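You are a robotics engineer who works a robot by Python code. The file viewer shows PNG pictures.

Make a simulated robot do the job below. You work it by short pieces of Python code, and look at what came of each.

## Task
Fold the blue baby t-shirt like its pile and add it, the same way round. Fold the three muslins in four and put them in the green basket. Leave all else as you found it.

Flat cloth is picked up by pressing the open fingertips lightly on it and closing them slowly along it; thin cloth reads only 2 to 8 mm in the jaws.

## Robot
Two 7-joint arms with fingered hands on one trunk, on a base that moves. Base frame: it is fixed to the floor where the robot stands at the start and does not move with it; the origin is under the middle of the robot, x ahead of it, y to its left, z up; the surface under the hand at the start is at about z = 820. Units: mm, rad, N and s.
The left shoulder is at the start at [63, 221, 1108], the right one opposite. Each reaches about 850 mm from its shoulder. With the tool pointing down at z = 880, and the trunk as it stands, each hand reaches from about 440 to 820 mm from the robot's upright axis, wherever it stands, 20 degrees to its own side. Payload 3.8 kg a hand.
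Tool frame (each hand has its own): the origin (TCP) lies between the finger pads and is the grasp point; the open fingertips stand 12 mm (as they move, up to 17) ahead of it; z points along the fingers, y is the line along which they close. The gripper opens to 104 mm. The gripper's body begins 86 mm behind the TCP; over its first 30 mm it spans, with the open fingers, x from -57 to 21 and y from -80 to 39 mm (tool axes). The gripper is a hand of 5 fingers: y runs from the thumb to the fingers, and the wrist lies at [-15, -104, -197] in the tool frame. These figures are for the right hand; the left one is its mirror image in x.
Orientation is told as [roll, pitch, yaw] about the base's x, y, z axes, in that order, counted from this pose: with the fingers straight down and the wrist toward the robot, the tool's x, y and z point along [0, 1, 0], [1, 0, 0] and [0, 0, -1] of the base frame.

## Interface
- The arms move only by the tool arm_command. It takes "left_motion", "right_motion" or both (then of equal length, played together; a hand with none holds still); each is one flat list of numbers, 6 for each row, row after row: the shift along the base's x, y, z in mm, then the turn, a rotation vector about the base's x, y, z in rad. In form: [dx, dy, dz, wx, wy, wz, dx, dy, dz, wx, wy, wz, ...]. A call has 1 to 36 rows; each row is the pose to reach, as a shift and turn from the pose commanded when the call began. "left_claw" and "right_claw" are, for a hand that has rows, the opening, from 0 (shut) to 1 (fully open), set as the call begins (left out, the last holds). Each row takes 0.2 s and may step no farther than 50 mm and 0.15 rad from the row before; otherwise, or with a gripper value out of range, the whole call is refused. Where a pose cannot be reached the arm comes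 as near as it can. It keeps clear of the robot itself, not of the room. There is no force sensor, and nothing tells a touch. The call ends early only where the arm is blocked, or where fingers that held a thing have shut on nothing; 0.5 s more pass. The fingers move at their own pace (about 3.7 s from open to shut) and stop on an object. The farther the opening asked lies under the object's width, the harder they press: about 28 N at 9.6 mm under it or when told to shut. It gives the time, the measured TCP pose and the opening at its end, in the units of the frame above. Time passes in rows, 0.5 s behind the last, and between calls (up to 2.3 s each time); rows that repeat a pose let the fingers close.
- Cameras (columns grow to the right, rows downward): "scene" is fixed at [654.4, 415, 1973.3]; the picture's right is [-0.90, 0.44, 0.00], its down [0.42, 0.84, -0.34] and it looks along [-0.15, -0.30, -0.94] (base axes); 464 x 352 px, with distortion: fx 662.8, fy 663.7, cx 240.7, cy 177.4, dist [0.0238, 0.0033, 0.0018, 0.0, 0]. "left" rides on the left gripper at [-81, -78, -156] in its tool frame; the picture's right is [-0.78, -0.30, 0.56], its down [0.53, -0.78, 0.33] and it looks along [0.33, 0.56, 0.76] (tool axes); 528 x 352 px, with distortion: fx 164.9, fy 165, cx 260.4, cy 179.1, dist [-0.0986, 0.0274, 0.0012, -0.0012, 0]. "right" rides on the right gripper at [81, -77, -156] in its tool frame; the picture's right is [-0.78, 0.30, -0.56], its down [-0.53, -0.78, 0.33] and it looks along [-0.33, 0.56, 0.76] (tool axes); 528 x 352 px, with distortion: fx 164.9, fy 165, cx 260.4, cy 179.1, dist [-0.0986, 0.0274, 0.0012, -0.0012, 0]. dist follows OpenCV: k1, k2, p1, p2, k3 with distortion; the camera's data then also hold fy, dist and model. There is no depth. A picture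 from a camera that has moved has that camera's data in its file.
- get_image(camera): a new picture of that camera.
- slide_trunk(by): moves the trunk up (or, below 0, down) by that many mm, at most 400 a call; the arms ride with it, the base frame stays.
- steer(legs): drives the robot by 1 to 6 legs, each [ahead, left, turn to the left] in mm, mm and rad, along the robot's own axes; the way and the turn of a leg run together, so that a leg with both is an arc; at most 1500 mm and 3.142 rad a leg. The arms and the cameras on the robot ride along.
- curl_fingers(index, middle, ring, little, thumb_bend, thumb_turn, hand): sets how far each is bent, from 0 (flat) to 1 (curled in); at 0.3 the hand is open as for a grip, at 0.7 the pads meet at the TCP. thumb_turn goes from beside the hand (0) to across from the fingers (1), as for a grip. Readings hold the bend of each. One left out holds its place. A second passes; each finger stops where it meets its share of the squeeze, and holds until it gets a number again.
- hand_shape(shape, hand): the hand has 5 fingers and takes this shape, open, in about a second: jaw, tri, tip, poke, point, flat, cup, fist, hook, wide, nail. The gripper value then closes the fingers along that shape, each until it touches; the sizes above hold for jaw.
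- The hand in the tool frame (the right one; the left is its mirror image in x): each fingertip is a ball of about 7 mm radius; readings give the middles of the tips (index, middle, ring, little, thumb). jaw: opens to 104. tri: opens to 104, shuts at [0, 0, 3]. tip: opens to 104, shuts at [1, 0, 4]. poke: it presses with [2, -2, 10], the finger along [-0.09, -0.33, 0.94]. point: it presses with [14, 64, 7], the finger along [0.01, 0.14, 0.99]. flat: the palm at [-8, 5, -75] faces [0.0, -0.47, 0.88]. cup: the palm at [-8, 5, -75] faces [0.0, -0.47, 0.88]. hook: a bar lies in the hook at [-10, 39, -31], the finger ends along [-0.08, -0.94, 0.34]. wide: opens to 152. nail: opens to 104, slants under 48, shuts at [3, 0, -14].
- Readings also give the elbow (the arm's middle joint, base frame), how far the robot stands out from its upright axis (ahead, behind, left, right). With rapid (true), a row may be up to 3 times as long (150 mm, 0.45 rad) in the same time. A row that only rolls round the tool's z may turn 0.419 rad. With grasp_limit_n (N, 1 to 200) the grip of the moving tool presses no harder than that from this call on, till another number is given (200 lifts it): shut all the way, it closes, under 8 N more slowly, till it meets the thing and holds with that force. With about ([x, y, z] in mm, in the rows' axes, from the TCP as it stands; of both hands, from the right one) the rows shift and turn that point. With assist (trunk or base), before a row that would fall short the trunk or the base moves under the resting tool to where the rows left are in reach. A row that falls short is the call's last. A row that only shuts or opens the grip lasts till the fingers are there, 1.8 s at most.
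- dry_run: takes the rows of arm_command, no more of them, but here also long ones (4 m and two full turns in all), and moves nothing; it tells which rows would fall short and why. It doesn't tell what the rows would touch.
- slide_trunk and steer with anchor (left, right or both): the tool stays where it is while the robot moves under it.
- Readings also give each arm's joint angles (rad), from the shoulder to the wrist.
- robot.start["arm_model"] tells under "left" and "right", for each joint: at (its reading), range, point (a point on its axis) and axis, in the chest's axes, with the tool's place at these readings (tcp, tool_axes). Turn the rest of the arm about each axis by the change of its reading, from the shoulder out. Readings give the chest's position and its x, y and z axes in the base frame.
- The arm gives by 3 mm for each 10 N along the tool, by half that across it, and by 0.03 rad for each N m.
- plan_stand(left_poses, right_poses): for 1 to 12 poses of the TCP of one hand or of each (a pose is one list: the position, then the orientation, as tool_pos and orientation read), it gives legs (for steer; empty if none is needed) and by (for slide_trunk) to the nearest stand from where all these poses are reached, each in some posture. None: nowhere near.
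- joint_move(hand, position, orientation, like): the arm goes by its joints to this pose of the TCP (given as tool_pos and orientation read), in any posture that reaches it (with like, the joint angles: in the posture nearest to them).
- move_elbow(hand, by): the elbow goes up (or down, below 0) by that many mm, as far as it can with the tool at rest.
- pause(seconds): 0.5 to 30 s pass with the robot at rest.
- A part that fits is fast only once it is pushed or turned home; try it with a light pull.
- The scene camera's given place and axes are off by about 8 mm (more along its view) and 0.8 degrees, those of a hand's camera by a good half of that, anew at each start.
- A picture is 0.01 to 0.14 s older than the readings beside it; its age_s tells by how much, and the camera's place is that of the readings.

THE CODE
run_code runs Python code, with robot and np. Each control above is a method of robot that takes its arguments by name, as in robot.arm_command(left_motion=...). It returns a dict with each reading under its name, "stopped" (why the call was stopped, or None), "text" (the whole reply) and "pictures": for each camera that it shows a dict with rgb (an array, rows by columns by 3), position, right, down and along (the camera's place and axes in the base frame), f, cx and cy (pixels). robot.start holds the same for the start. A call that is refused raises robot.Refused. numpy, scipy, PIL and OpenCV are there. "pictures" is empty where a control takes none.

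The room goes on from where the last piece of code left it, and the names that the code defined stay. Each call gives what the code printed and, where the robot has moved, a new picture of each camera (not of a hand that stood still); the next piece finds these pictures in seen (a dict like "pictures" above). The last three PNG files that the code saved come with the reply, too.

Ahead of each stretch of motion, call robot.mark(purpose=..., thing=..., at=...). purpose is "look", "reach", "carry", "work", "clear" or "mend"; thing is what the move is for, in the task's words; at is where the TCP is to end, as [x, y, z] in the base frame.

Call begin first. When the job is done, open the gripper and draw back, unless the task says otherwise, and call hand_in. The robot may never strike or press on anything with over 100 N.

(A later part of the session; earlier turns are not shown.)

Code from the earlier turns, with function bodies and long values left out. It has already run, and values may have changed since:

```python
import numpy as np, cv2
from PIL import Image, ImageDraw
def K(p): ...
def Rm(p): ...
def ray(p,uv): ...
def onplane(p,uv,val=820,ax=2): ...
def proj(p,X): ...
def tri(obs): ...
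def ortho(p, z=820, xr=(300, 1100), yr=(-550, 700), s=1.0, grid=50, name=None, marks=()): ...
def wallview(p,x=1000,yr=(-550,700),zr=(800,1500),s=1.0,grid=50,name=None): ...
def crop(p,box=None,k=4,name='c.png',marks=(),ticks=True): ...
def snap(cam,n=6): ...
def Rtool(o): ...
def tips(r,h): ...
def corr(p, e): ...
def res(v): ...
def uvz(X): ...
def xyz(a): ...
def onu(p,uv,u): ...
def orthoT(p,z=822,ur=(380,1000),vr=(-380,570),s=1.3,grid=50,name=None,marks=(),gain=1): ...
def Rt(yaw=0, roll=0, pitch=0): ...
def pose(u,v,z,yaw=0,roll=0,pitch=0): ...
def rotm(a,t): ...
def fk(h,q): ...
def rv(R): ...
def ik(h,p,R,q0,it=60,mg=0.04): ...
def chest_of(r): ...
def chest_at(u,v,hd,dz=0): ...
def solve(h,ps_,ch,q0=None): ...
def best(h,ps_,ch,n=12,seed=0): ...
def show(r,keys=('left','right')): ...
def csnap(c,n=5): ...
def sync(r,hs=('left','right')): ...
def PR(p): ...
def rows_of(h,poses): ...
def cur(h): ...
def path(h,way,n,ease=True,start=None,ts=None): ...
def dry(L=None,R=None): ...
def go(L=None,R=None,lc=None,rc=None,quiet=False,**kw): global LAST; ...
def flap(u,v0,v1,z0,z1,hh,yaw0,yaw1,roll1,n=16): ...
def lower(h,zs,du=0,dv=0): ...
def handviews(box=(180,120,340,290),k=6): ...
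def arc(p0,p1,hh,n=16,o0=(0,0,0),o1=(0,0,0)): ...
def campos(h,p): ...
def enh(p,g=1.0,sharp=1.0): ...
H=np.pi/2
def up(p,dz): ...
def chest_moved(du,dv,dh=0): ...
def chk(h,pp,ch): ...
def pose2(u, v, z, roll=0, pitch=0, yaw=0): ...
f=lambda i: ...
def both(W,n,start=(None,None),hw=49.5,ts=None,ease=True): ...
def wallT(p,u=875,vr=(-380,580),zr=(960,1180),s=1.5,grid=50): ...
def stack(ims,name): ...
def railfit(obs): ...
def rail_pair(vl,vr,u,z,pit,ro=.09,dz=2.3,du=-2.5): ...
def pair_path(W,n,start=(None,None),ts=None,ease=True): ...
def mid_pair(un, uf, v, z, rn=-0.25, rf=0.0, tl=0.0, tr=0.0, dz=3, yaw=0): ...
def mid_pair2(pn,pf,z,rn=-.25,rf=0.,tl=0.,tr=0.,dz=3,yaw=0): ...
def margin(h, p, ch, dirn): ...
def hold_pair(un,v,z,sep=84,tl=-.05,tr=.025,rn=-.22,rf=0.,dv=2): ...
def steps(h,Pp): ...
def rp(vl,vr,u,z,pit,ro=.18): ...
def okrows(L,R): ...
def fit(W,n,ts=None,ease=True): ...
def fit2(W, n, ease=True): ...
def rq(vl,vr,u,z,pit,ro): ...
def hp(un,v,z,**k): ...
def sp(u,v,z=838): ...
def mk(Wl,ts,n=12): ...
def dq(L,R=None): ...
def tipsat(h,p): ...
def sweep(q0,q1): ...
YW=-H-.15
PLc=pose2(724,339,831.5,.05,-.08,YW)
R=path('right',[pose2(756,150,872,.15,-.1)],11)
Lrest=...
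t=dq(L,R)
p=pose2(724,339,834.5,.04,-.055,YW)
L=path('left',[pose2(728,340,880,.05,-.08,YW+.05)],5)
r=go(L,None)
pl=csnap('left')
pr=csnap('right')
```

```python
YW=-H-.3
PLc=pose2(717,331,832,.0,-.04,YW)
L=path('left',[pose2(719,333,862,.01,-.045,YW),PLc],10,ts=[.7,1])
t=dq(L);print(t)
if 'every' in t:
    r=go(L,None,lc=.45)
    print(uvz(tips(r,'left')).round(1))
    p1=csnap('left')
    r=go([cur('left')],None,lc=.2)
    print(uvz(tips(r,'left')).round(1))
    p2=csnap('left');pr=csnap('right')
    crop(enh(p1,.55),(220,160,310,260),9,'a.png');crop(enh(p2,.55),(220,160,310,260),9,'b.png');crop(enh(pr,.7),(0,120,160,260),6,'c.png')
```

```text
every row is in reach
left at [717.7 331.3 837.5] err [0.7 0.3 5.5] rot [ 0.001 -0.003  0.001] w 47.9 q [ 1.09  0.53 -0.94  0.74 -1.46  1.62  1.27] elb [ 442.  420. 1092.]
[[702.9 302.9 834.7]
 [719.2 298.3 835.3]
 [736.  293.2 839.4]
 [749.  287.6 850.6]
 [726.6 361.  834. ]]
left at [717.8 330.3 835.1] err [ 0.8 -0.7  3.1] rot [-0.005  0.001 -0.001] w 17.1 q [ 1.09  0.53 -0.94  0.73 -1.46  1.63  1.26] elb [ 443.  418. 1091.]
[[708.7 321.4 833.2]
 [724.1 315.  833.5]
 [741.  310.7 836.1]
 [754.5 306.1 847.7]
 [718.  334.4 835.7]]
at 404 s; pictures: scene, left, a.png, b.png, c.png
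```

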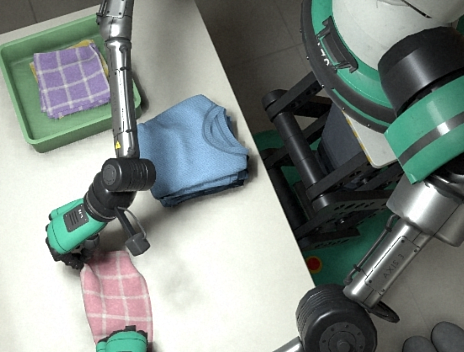

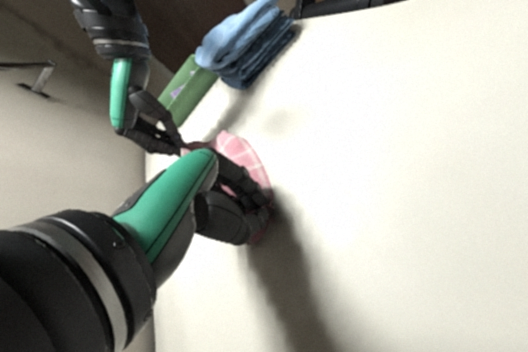

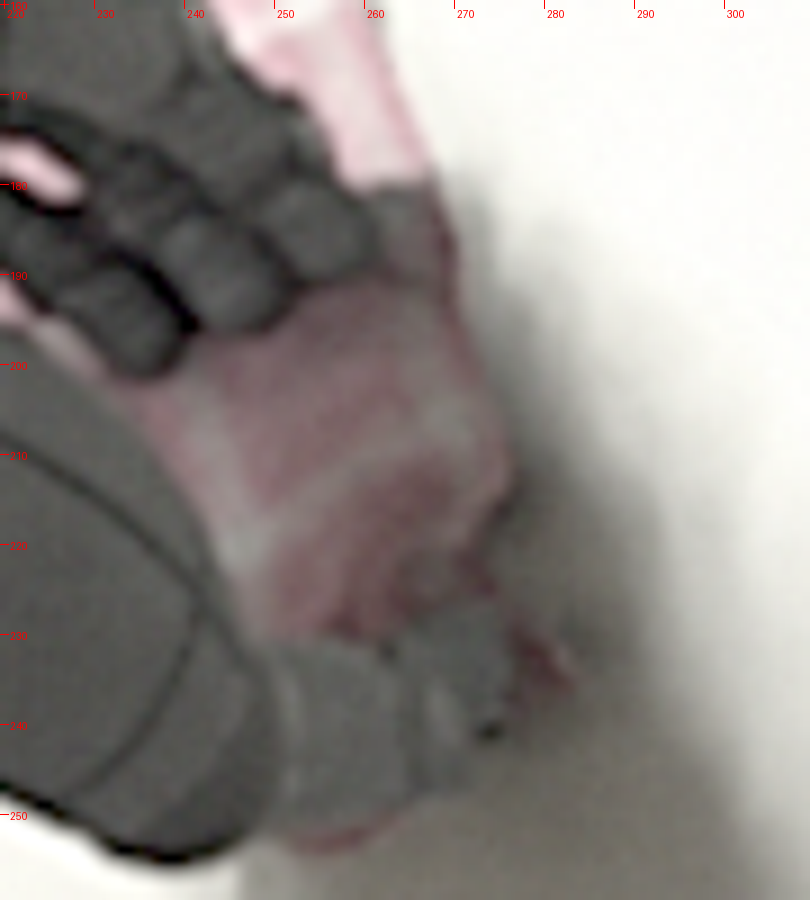

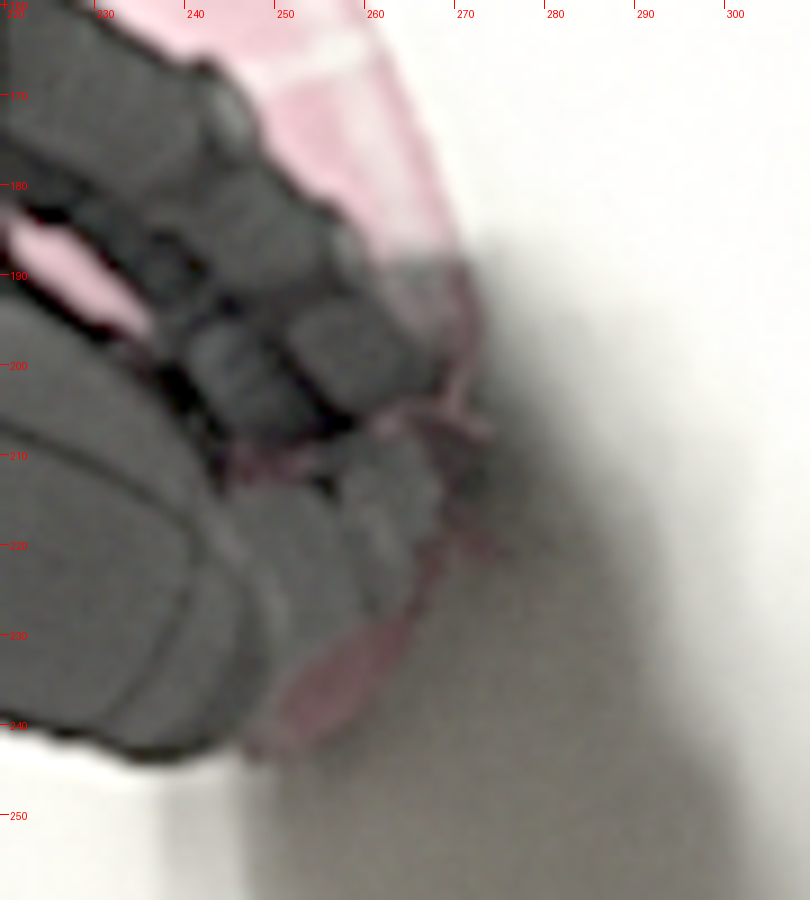

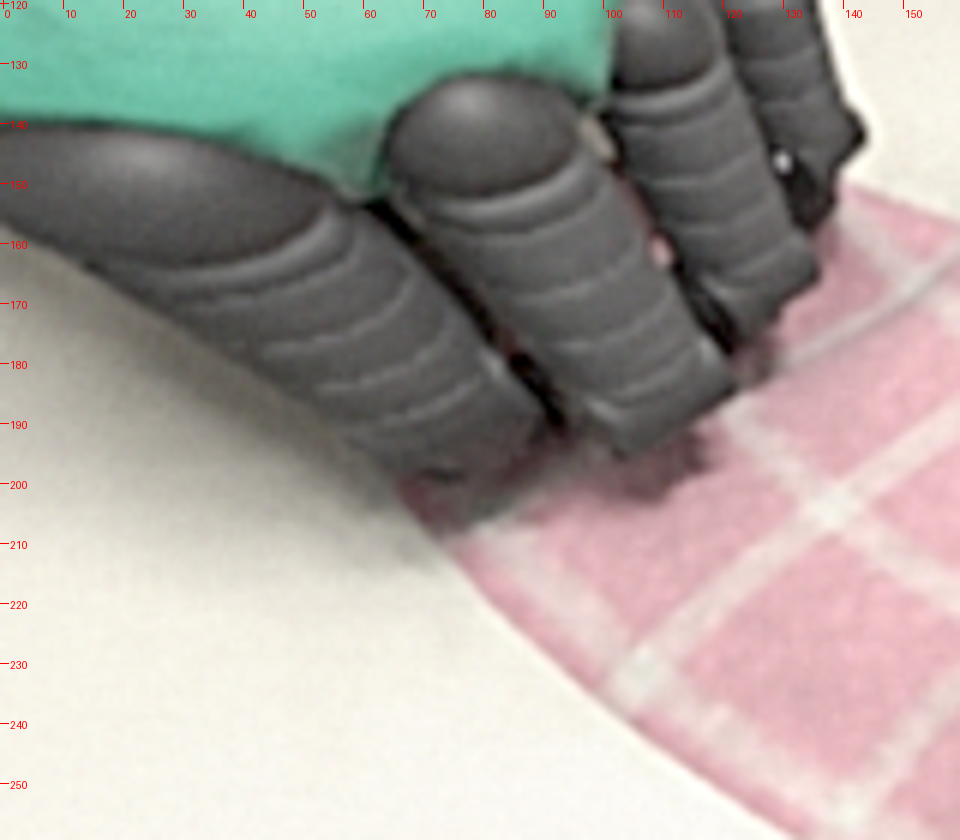

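```python
r=go([cur('left')],None,lc=0)
print(uvz(tips(r,'left')).round(1))
L=path('left',[pose2(722,333,880,.0,-.06,YW+.08)],5)
r=go(L,None)
pl=csnap('left');pr=csnap('right')
crop(enh(pl,.7),(180,100,340,290),5,'a.png');crop(pr,(0,50,300,300),4,'b.png')
```

```text
left at [717.  331.3 836. ] err [-0.   0.3  4. ] rot [-0.009  0.002 -0.   ] w 5.6 q [ 1.09  0.53 -0.93  0.73 -1.46  1.63  1.26] elb [ 442.  418. 1091.]
[[712.7 322.8 833.6]
 [726.4 323.9 834.7]
 [742.3 318.4 836.5]
 [756.5 312.9 848.7]
 [719.2 333.6 836.1]]
left at [717.6 331.1 838.2] err [ -4.4  -1.9 -41.8] rot [ 0.013 -0.007 -0.068] w 0.0 q [ 1.08  0.55 -0.93  0.76 -1.46  1.62  1.29] elb [ 440.  422. 1091.]
STOPPED stopped in row 1 (left hand): the held thing left the tool; the commanded pose is now the measured one time_s: 406.2
left_tool_pos: [745.0, 263.8, 838.2]
left_orientation: [0.002, -0.045, -1.951]
left_grip_width: 0.0
left_shape: jaw
left_bend: [0.69, 0.71, 0.72, 0.72, 0.71, 1.0]
left_fingertips: [[-8.0, 5.5, 4.5], [12.0, 0.2, 3.9], [28.0, -0.1, 0.7], [43.2, 2.0, -11.9], [0.7, 8.4, -0.5]]
left_joint angles: [1.084, 0.545, -0.93, 0.756, -1.456, 1.623, 1.288]
left_elbow: [477.1, 380.0, 1090.9]
right_tool_pos: [767.7, 79.4, 871.2]
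right_orientation: [0.15, -0.103, -0.09]
right_grip_width: 0.0
right_shape: jaw
right_bend: [0.69, 0.71, 0.72, 0.72, 0.72, 1.0]
right_fingertips: [[7.2, 3.8, 5.4], [-7.8, 1.7, 4.5], [-27.1, 0.0, -0.3], [-42.8, 1.0, -12.1], [1.0, -6.5, 3.1]]
right_joint angles: [1.424, 0.255, -1.77, 1.466, 0.585, -1.082, 1.67]
right_elbow: [507.0, -240.0, 1145.9]
left joints allow a turn about the tool's z of: [0.349, -1.396]
trunk travel left (down, up): [-290.0, 167.0]
robot x, y, heading: [201.2, 37.5, -0.033]
stands out: [630.0, 360.0, 420.0, 340.0]
chest position: [194.8, 36.9, 1218.2]
chest axes: [[0.9966, -0.033, -0.0749], [0.0331, 0.9995, -0.0002], [0.0749, -0.0023, 0.9972]]
stopped in row 1 (left hand): the held thing left the tool; the commanded pose is now the measured one
at 412 s; pictures: scene, left, a.png, b.png
```

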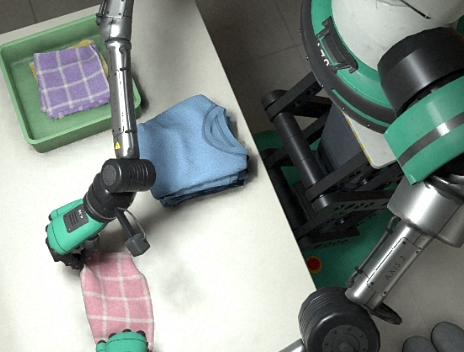

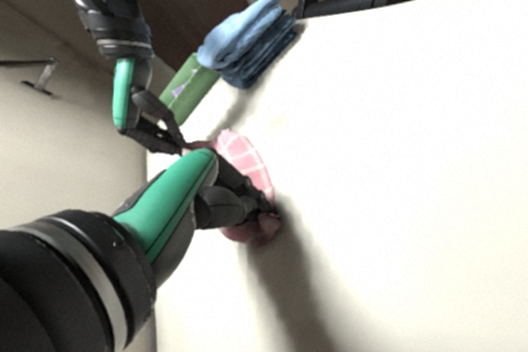

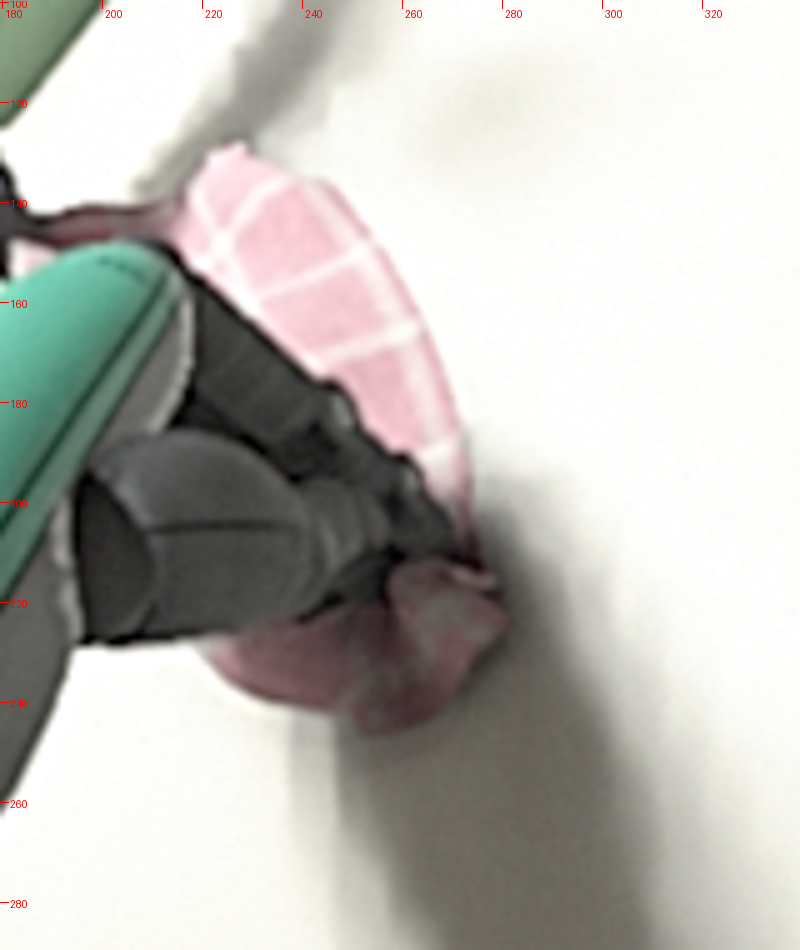

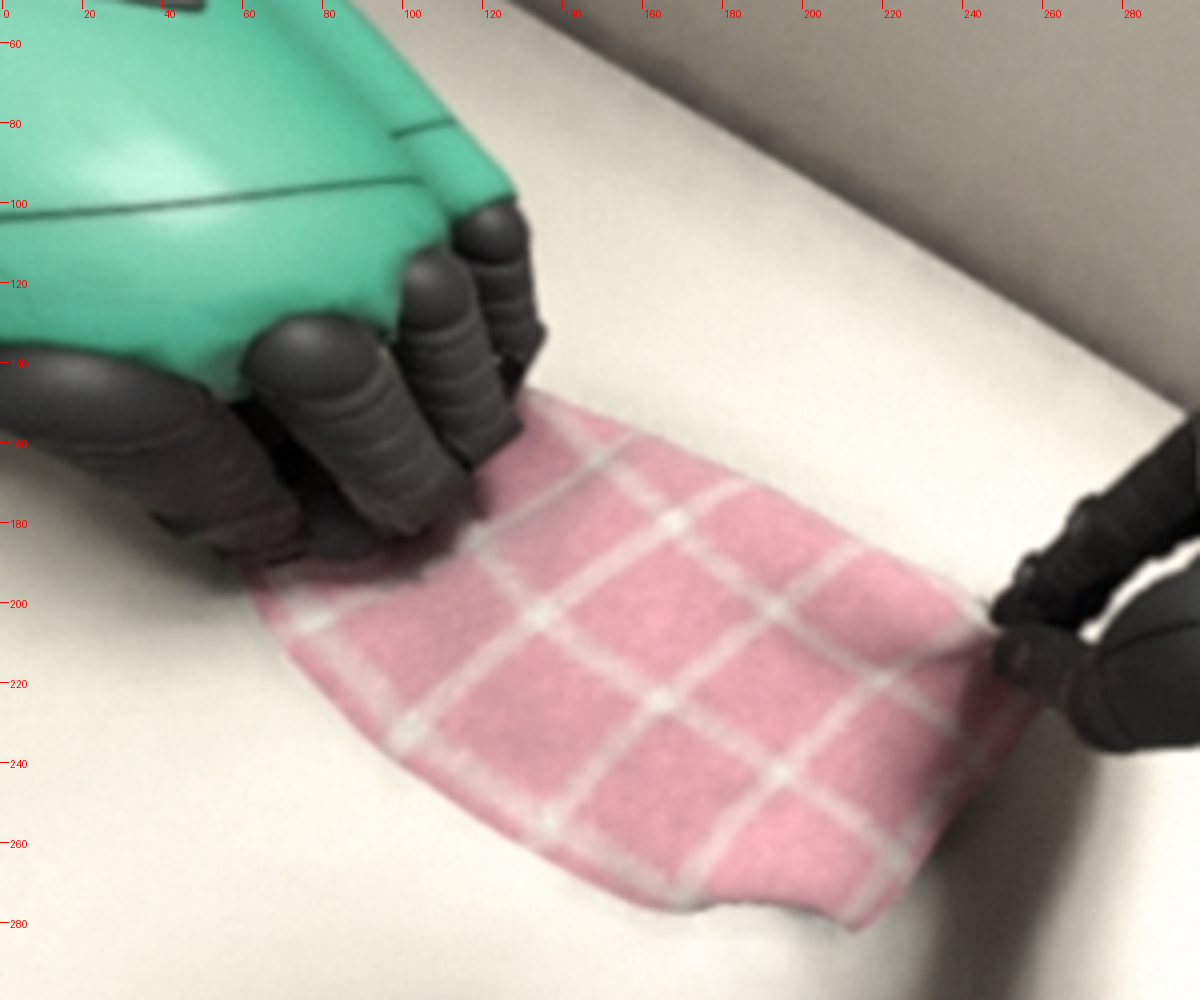

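```python
L=path('left',[pose2(720,334,852,.0,-.05,YW+.03),pose2(722,340,872,.0,-.05,YW+.05)],7,ts=[.55,1])
r=go(L,None,lc=.36)
pl=csnap('left');pr=csnap('right')
crop(enh(pl,.6),(225,165,325,265),9,'a.png');crop(enh(pr,.7),(0,110,160,260),6,'b.png')
orthoT(pr,822,(650,830),(230,420),s=5,grid=25,name='c.png',gain=1.3)
```

```text
left at [722.1 339.6 872.6] err [ 0.1 -0.4  0.6] rot [-0.004  0.001 -0.002] w 36.6 q [ 1.12  0.59 -0.91  0.81 -1.43  1.66  1.36] elb [ 438.  433. 1102.]
at 416 s; pictures: scene, left, a.png, b.png, c.png
```

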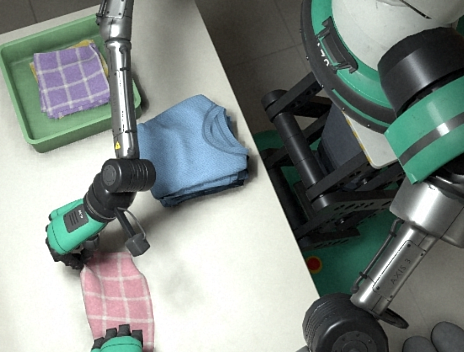

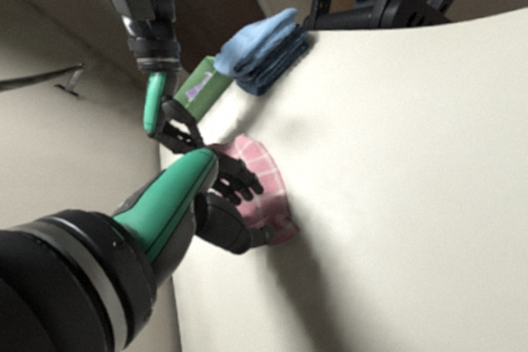

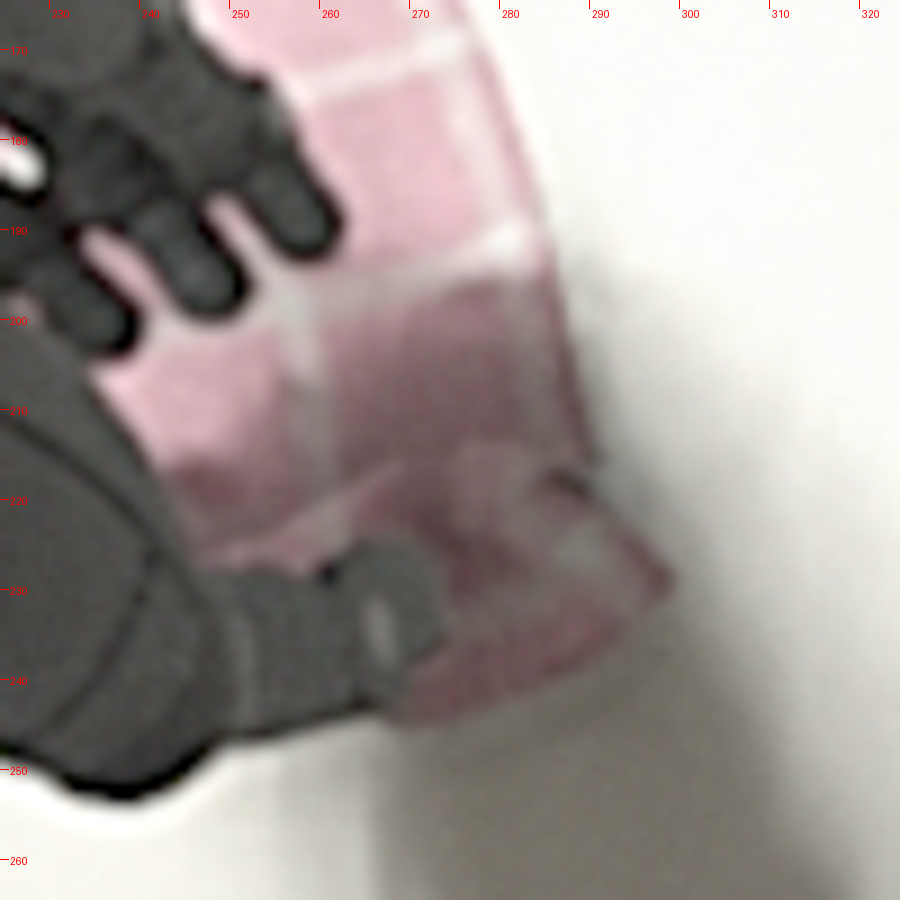

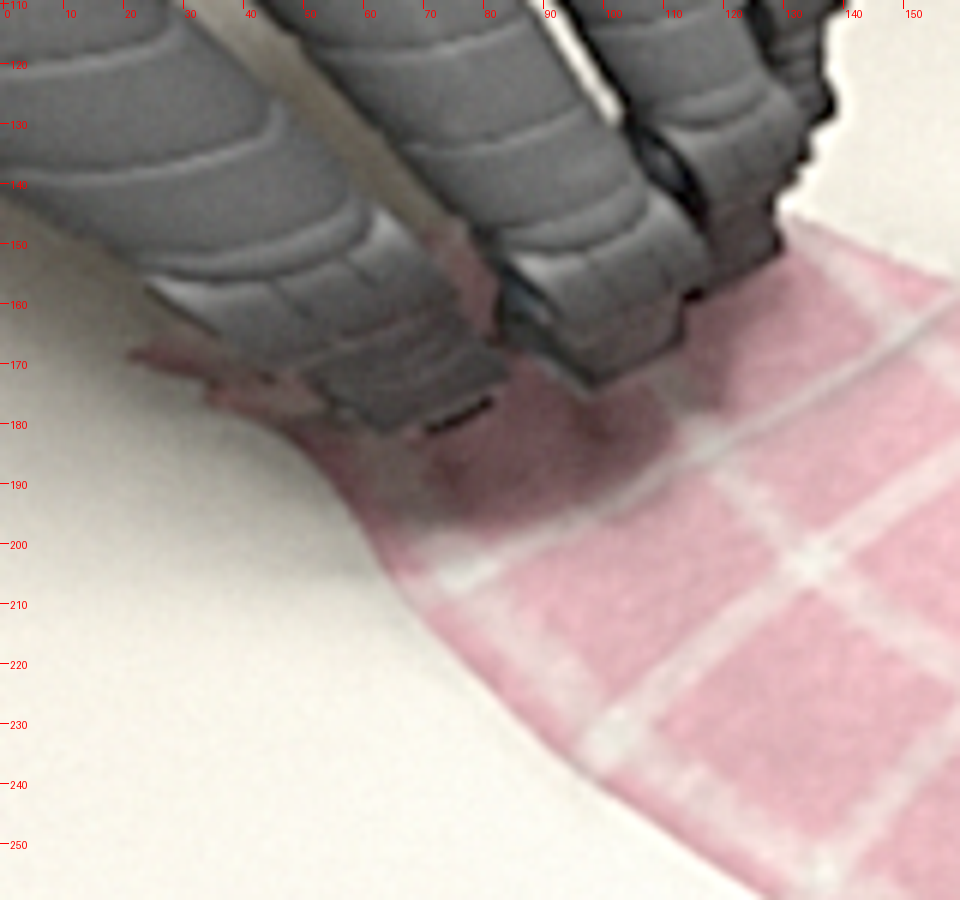

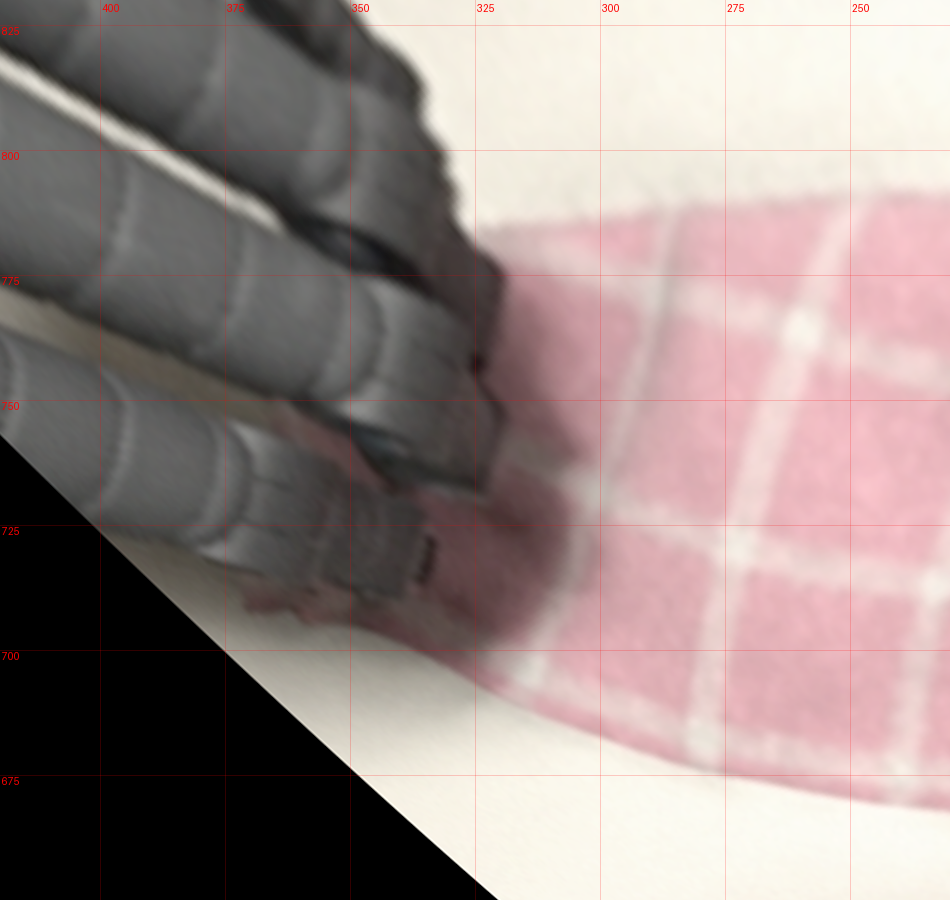

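```python
PLc=pose2(714,334,832.5,.0,-.045,YW)
L=path('left',[PLc],5)
r=go(L,None,lc=.45)
print(uvz(tips(r,'left')).round(1))
r=go([cur('left')],None,lc=0,grasp_limit_n=10)
print(uvz(tips(r,'left')).round(1),r['left_fingertips'])
p2=csnap('left');pr=csnap('right')
crop(enh(p2,.55),(220,160,310,260),9,'b.png')
```

```text
left at [714.4 333.8 837.6] err [ 0.4 -0.2  5.1] rot [ 0.002 -0.004  0.003] w 47.9 q [ 1.08  0.55 -0.94  0.76 -1.45  1.62  1.28] elb [ 438.  424. 1091.]
[[700.3 305.5 835.1]
 [716.1 301.5 835. ]
 [732.3 296.6 838.7]
 [745.6 290.1 851.3]
 [724.7 365.1 832.8]]
left at [714.2 333.6 836.5] err [ 0.2 -0.4  4. ] rot [-0.003 -0.003  0.003] w 1.0 q [ 1.08  0.55 -0.94  0.76 -1.45  1.62  1.28] elb [ 439.  424. 1090.]
[[708.8 338.4 834. ]
 [725.6 332.3 833. ]
 [741.  325.9 836.6]
 [754.5 320.3 849. ]
 [720.  349.8 834.1]] [[-6.5, -3.1, 2.3], [11.3, -2.2, 3.4], [27.9, -0.5, 0.0], [42.5, 1.5, -12.3], [0.8, -17.3, 1.6]]
at 420 s; pictures: scene, left, b.png
```

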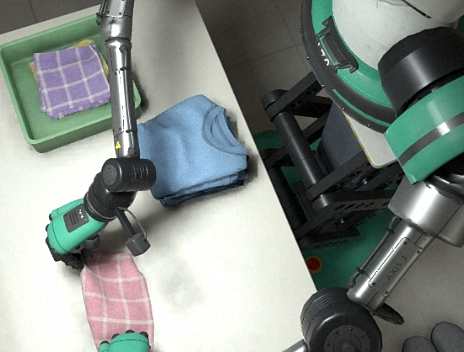

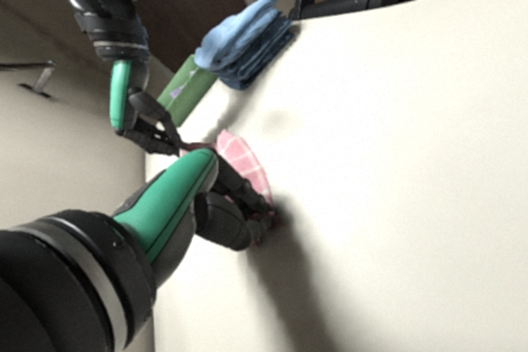

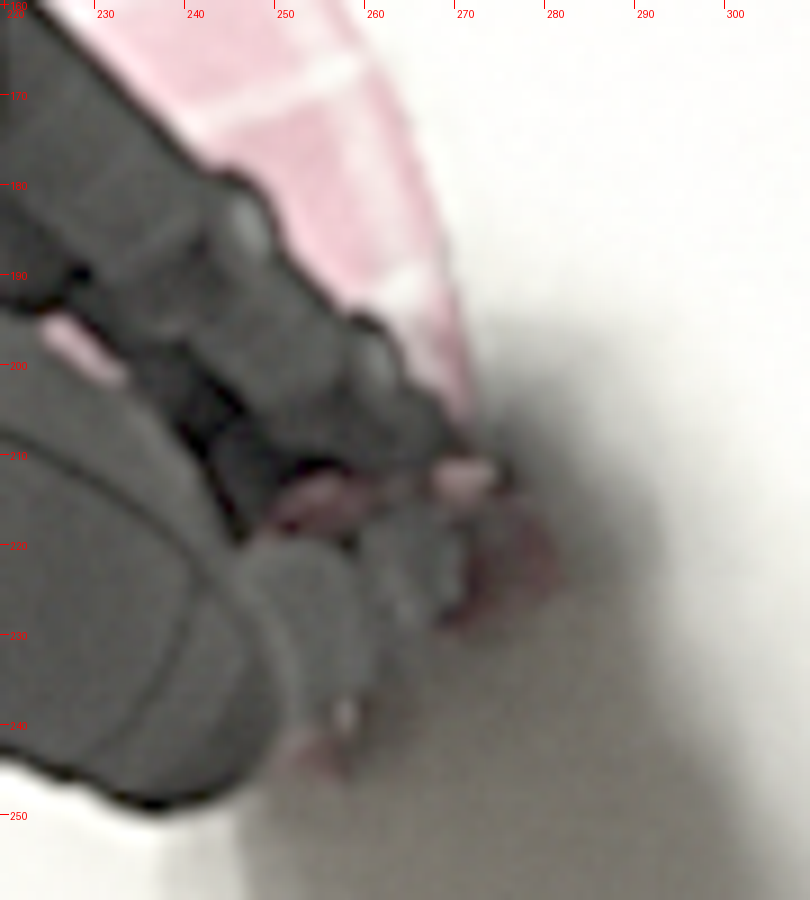

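```python
L=path('left',[pose2(715,334,845,.0,-.045,YW),pose2(720,336,878,.0,-.06,YW+.06)],7,ts=[.55,1],ease=False)
r=go(L,None)
print(r['left_fingertips'])
pl=csnap('left');pr=csnap('right')
crop(enh(pl,.7),(180,100,340,290),5,'a.png');crop(pr,(0,50,300,300),4,'b.png')
```

```text
left at [719.9 335.9 879.1] err [-0.1 -0.1  1.1] rot [ 0.002  0.002 -0.003] w 0.4 q [ 1.11  0.61 -0.91  0.85 -1.42  1.66  1.4 ] elb [ 435.  438. 1102.]
[[-6.4, -3.1, 1.1], [11.3, -2.2, 3.4], [27.9, -0.5, 0.0], [42.5, 1.5, -12.3], [0.8, -17.3, 1.6]]
at 422 s; pictures: scene, left, a.png, b.png
```

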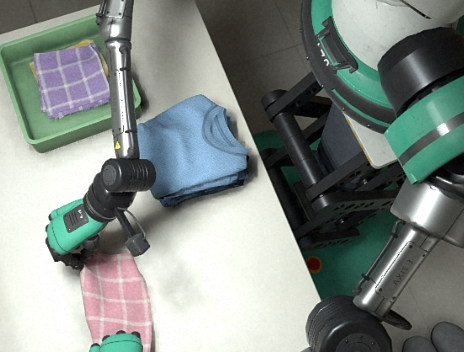

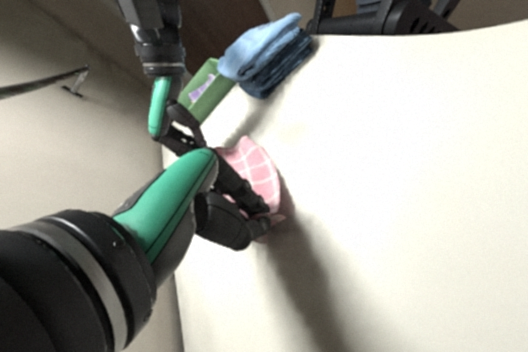

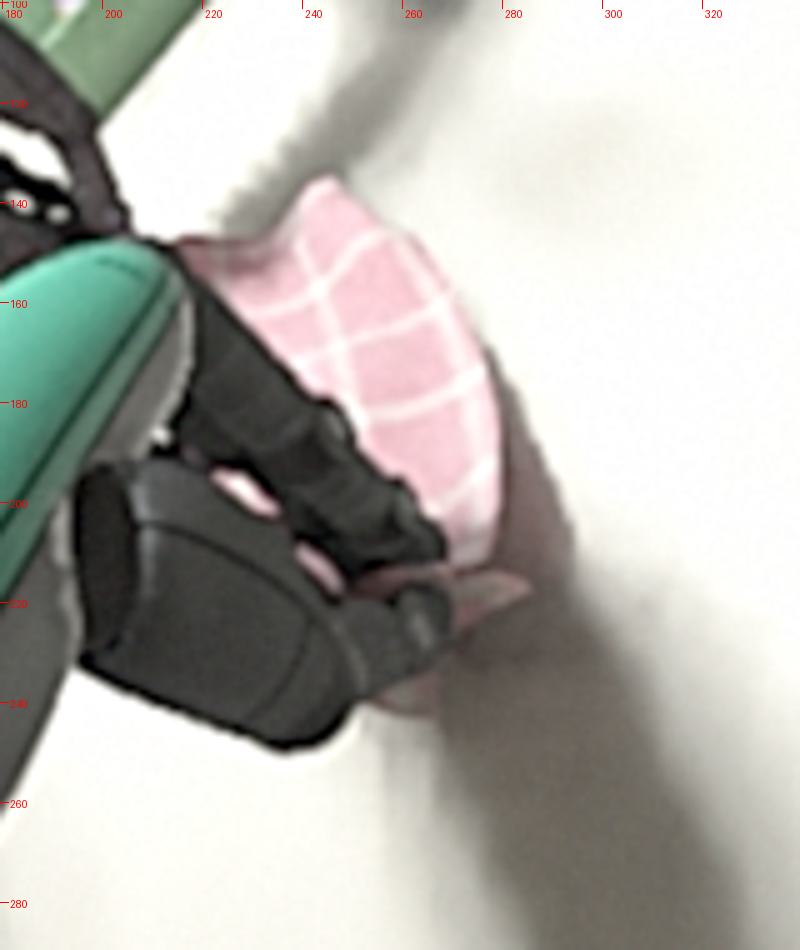

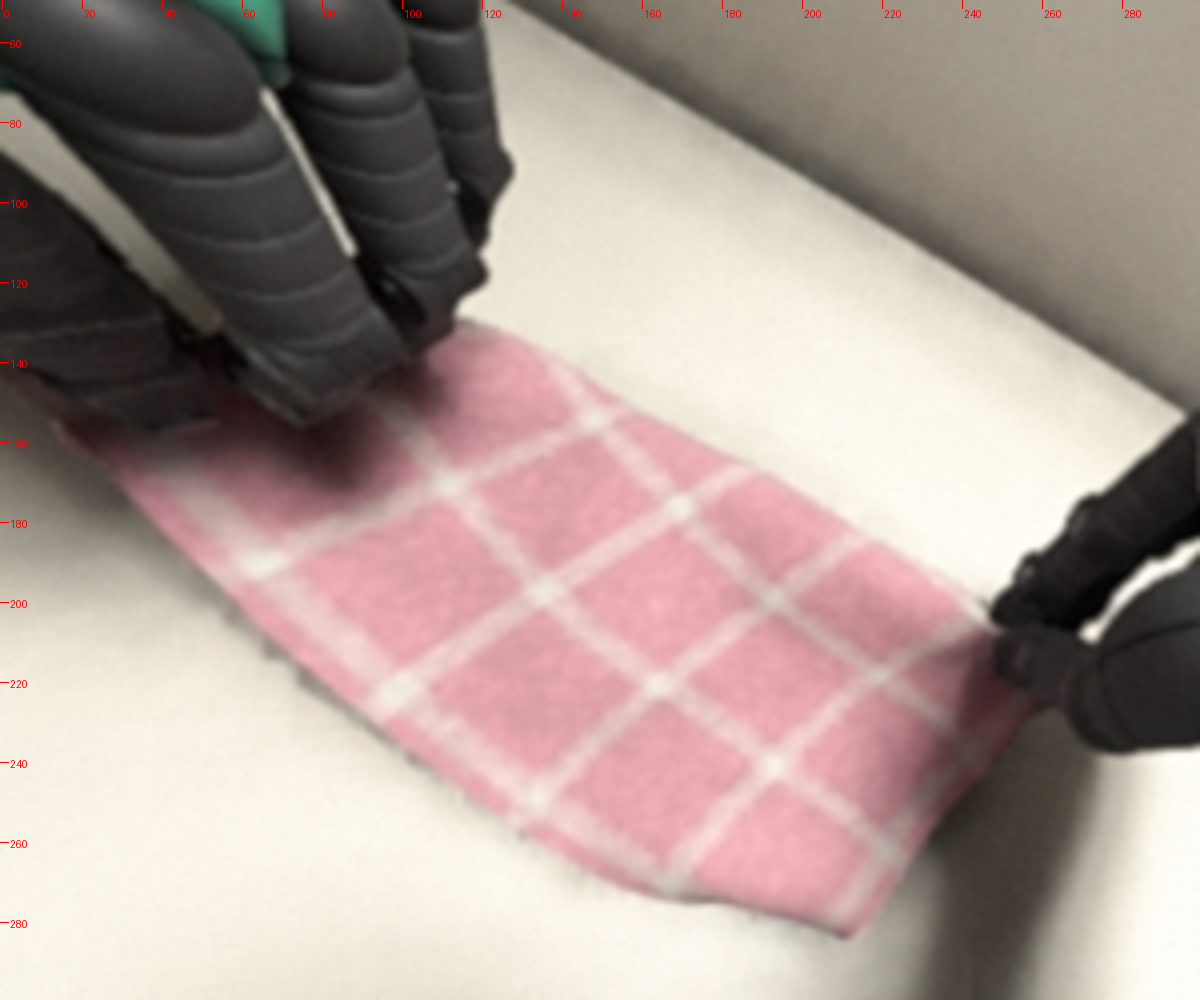

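```python
W=[(pose2(742,354,975,.02,-.07,-1.65),pose2(763,162,968,.15,-.12)),(pose2(770,381,1068,.05,-.08,-1.5),pose2(772,186,1062,.15,-.15))]
robot.mark(purpose='mend',thing='pink muslin',at=[float(x) for x in xyz([578,186,850])])
L,R=fit2(W,12)
Wn=[(pose2(660,381,945,.1,-.08,-1.45),pose2(660,186,940,.12,-.25)),(pose2(578,381,852,.12,-.08,-1.4),pose2(578,186,848,.1,-.3))]
d=dry(L+[w[0] for w in Wn],R+[w[1] for w in Wn])
if 'every row' in d['text']:
    r=go(L,R)
    pl=csnap('left');pr=csnap('right')
    Image.fromarray(enh(pl,.7)['rgb']).resize((1320,880),Image.BICUBIC).save('a.png')
    Image.fromarray(enh(pr,.7)['rgb']).resize((1320,880),Image.BICUBIC).save('b.png')
```

```text
every row is in reach
left fingertips at the last pose, as now bent (base frame): [[605.0, 329.0, 849.0], [622.0, 329.0, 850.0], [638.0, 329.0, 855.0], [651.0, 329.0, 869.0], [609.0, 343.0, 849.0]]
right fingertips at the last pose, as now bent (base frame): [[598.0, 138.0, 845.0], [595.0, 124.0, 844.0], [591.0, 105.0, 845.0], [587.0, 88.0, 855.0], [588.0, 133.0, 843.0]]
left at [ 769.9  381.  1067.8] err [-0.1  0.  -0.2] rot [ 0.003  0.005 -0.003] w 0.0 q [ 1.43  0.66 -0.83  0.79 -1.4   1.75  1.73] elb [ 450.  452. 1182.]
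right at [ 773.6  186.  1061.6] err [ 1.6 -0.  -0.4] rot [ 0.002 -0.     0.001] w 0.0 q [ 1.69  0.18 -1.56  1.46  0.85 -1.3   1.48] elb [ 536. -172. 1228.]
at 426 s; pictures: scene, right, left, a.png, b.png
```

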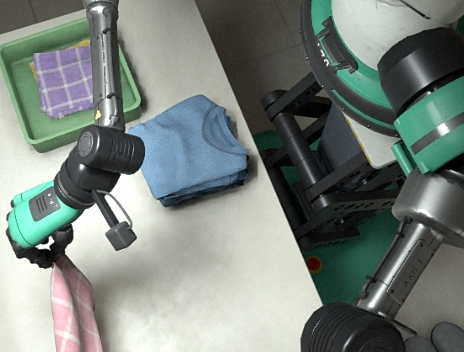

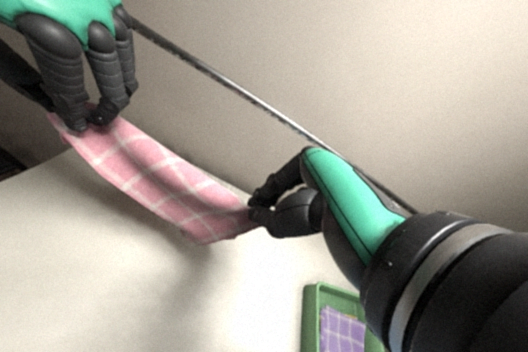

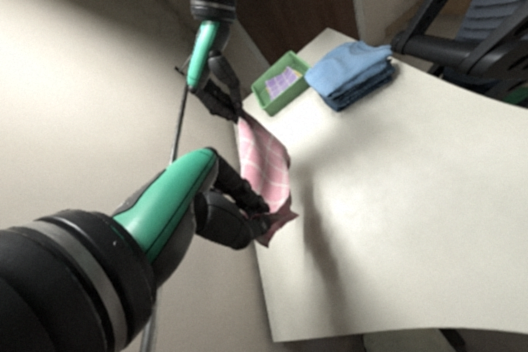

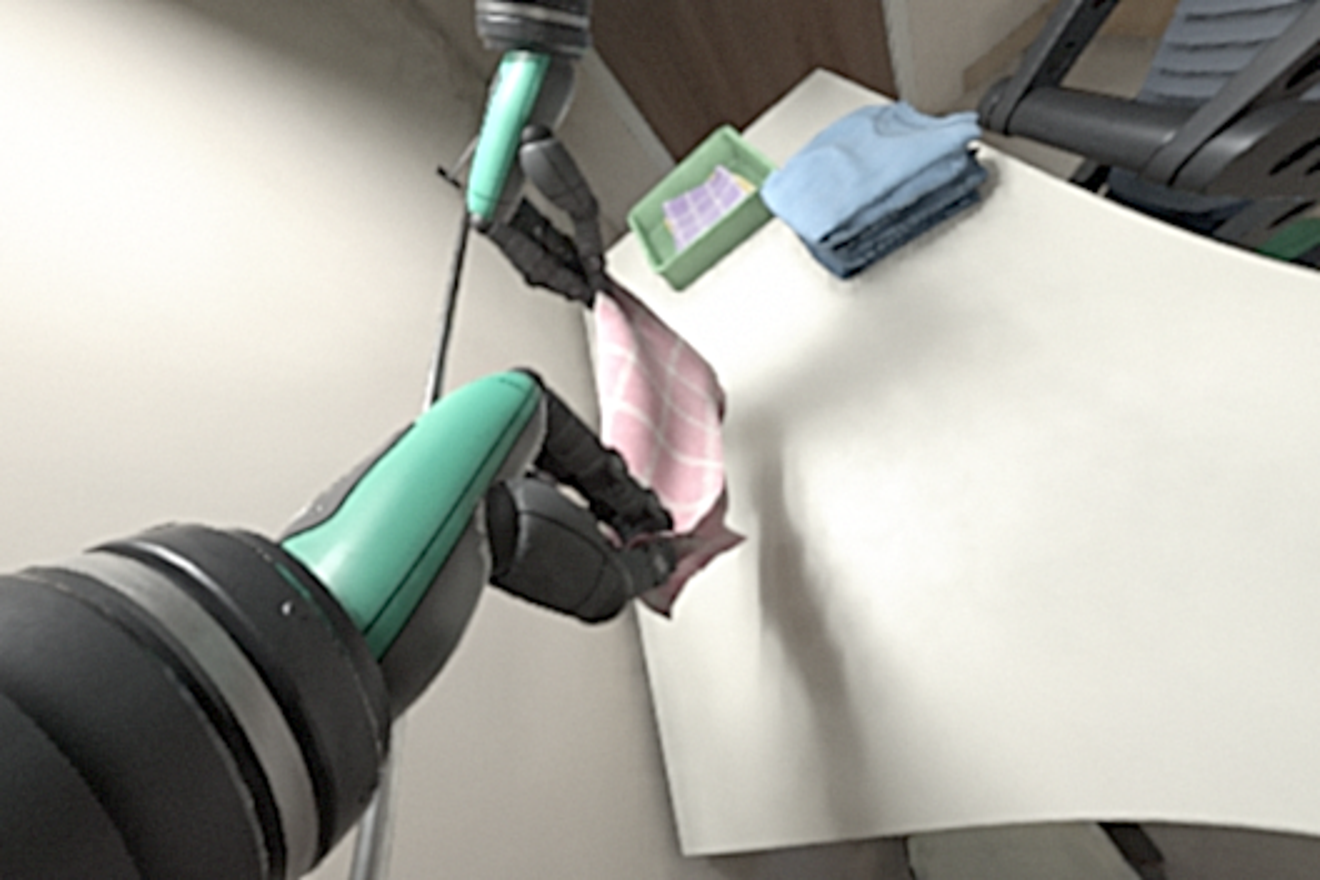

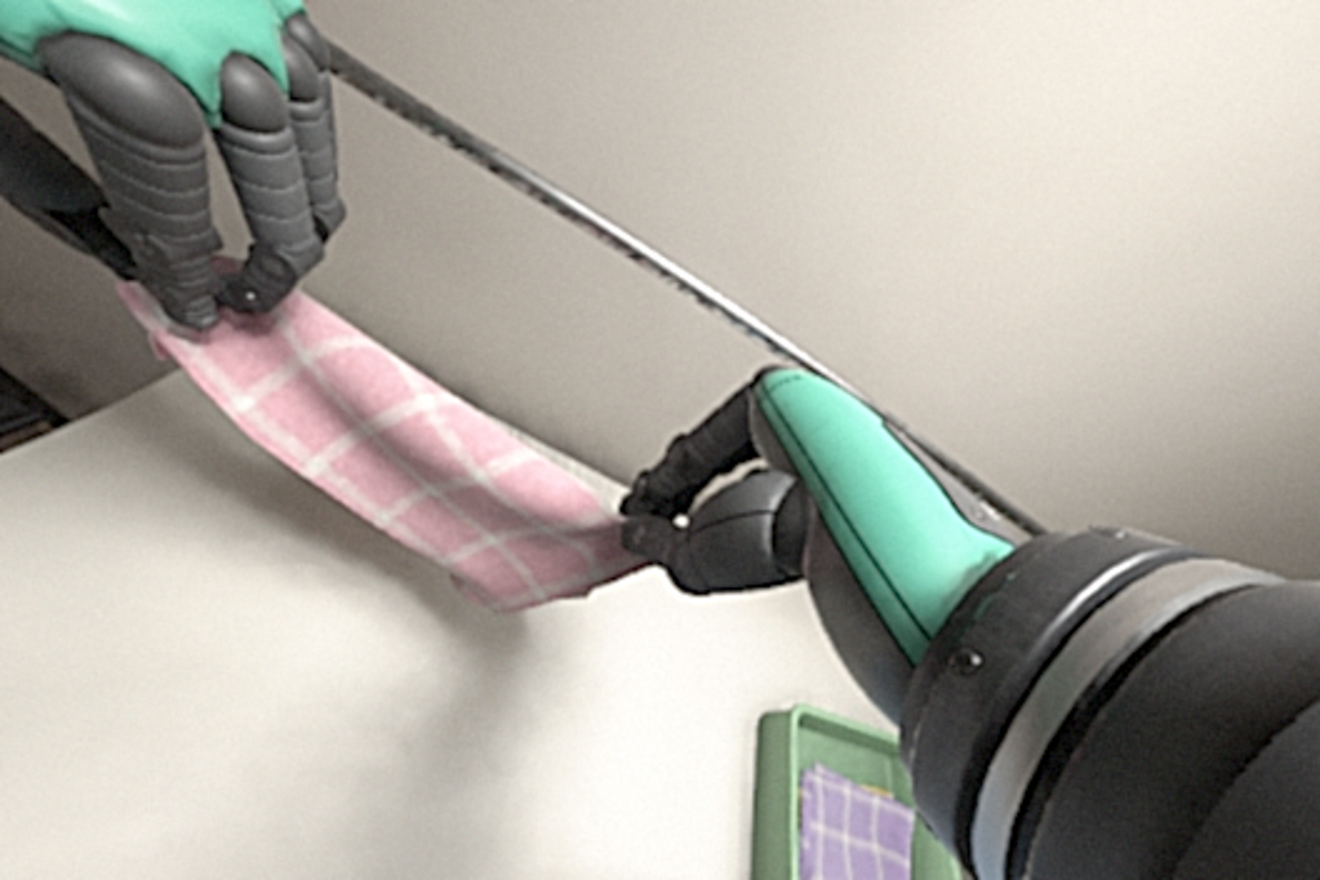

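```python
W=[(pose2(735,382,1036,.06,-.08,-1.5),pose2(737,186,1030,.14,-.18)),(pose2(660,383,950,.1,-.08,-1.45),pose2(662,186,944,.12,-.25)),(pose2(603,384,882,.12,-.08,-1.4),pose2(605,186,876,.1,-.3)),(pose2(574,384,852,.12,-.08,-1.4),pose2(576,186,846,.1,-.32))]
L,R=fit2(W,16)
d=dry(L,R)
if 'every row' in d['text']:
    r=go(L,R)
    ps=csnap('scene');pl=csnap('left');pr=csnap('right')
    orthoT(ps,826,(500,850),(90,470),s=2.8,grid=25,name='a.png')
    orthoT(pl,828,(500,850),(90,470),s=2.8,grid=25,name='b.png')
    orthoT(pr,823,(500,850),(90,470),s=2.8,grid=25,name='c.png')
```

```text
every row is in reach
left fingertips at the last pose, as now bent (base frame): [[601.0, 332.0, 849.0], [618.0, 331.0, 849.0], [635.0, 332.0, 855.0], [647.0, 332.0, 869.0], [606.0, 347.0, 849.0]]
right fingertips at the last pose, as now bent (base frame): [[596.0, 139.0, 843.0], [593.0, 124.0, 842.0], [589.0, 105.0, 843.0], [585.0, 88.0, 853.0], [586.0, 133.0, 841.0]]
left at [574.  384.3 852. ] err [ 0.   0.3 -0. ] rot [-0.     0.003 -0.002] w 0.0 q [ 0.43  1.4  -0.75  1.8  -1.06  0.92  1.62] elb [ 244.  564. 1158.]
right at [577.4 185.  845.7] err [ 1.4 -1.  -0.3] rot [-0.004 -0.003  0.004] w 0.0 q [ 1.35  0.06 -2.02  1.86  0.23 -1.64  2.14] elb [ 519. -139. 1117.]
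at 430 s; pictures: scene, right, left, a.png, b.png, c.png
```

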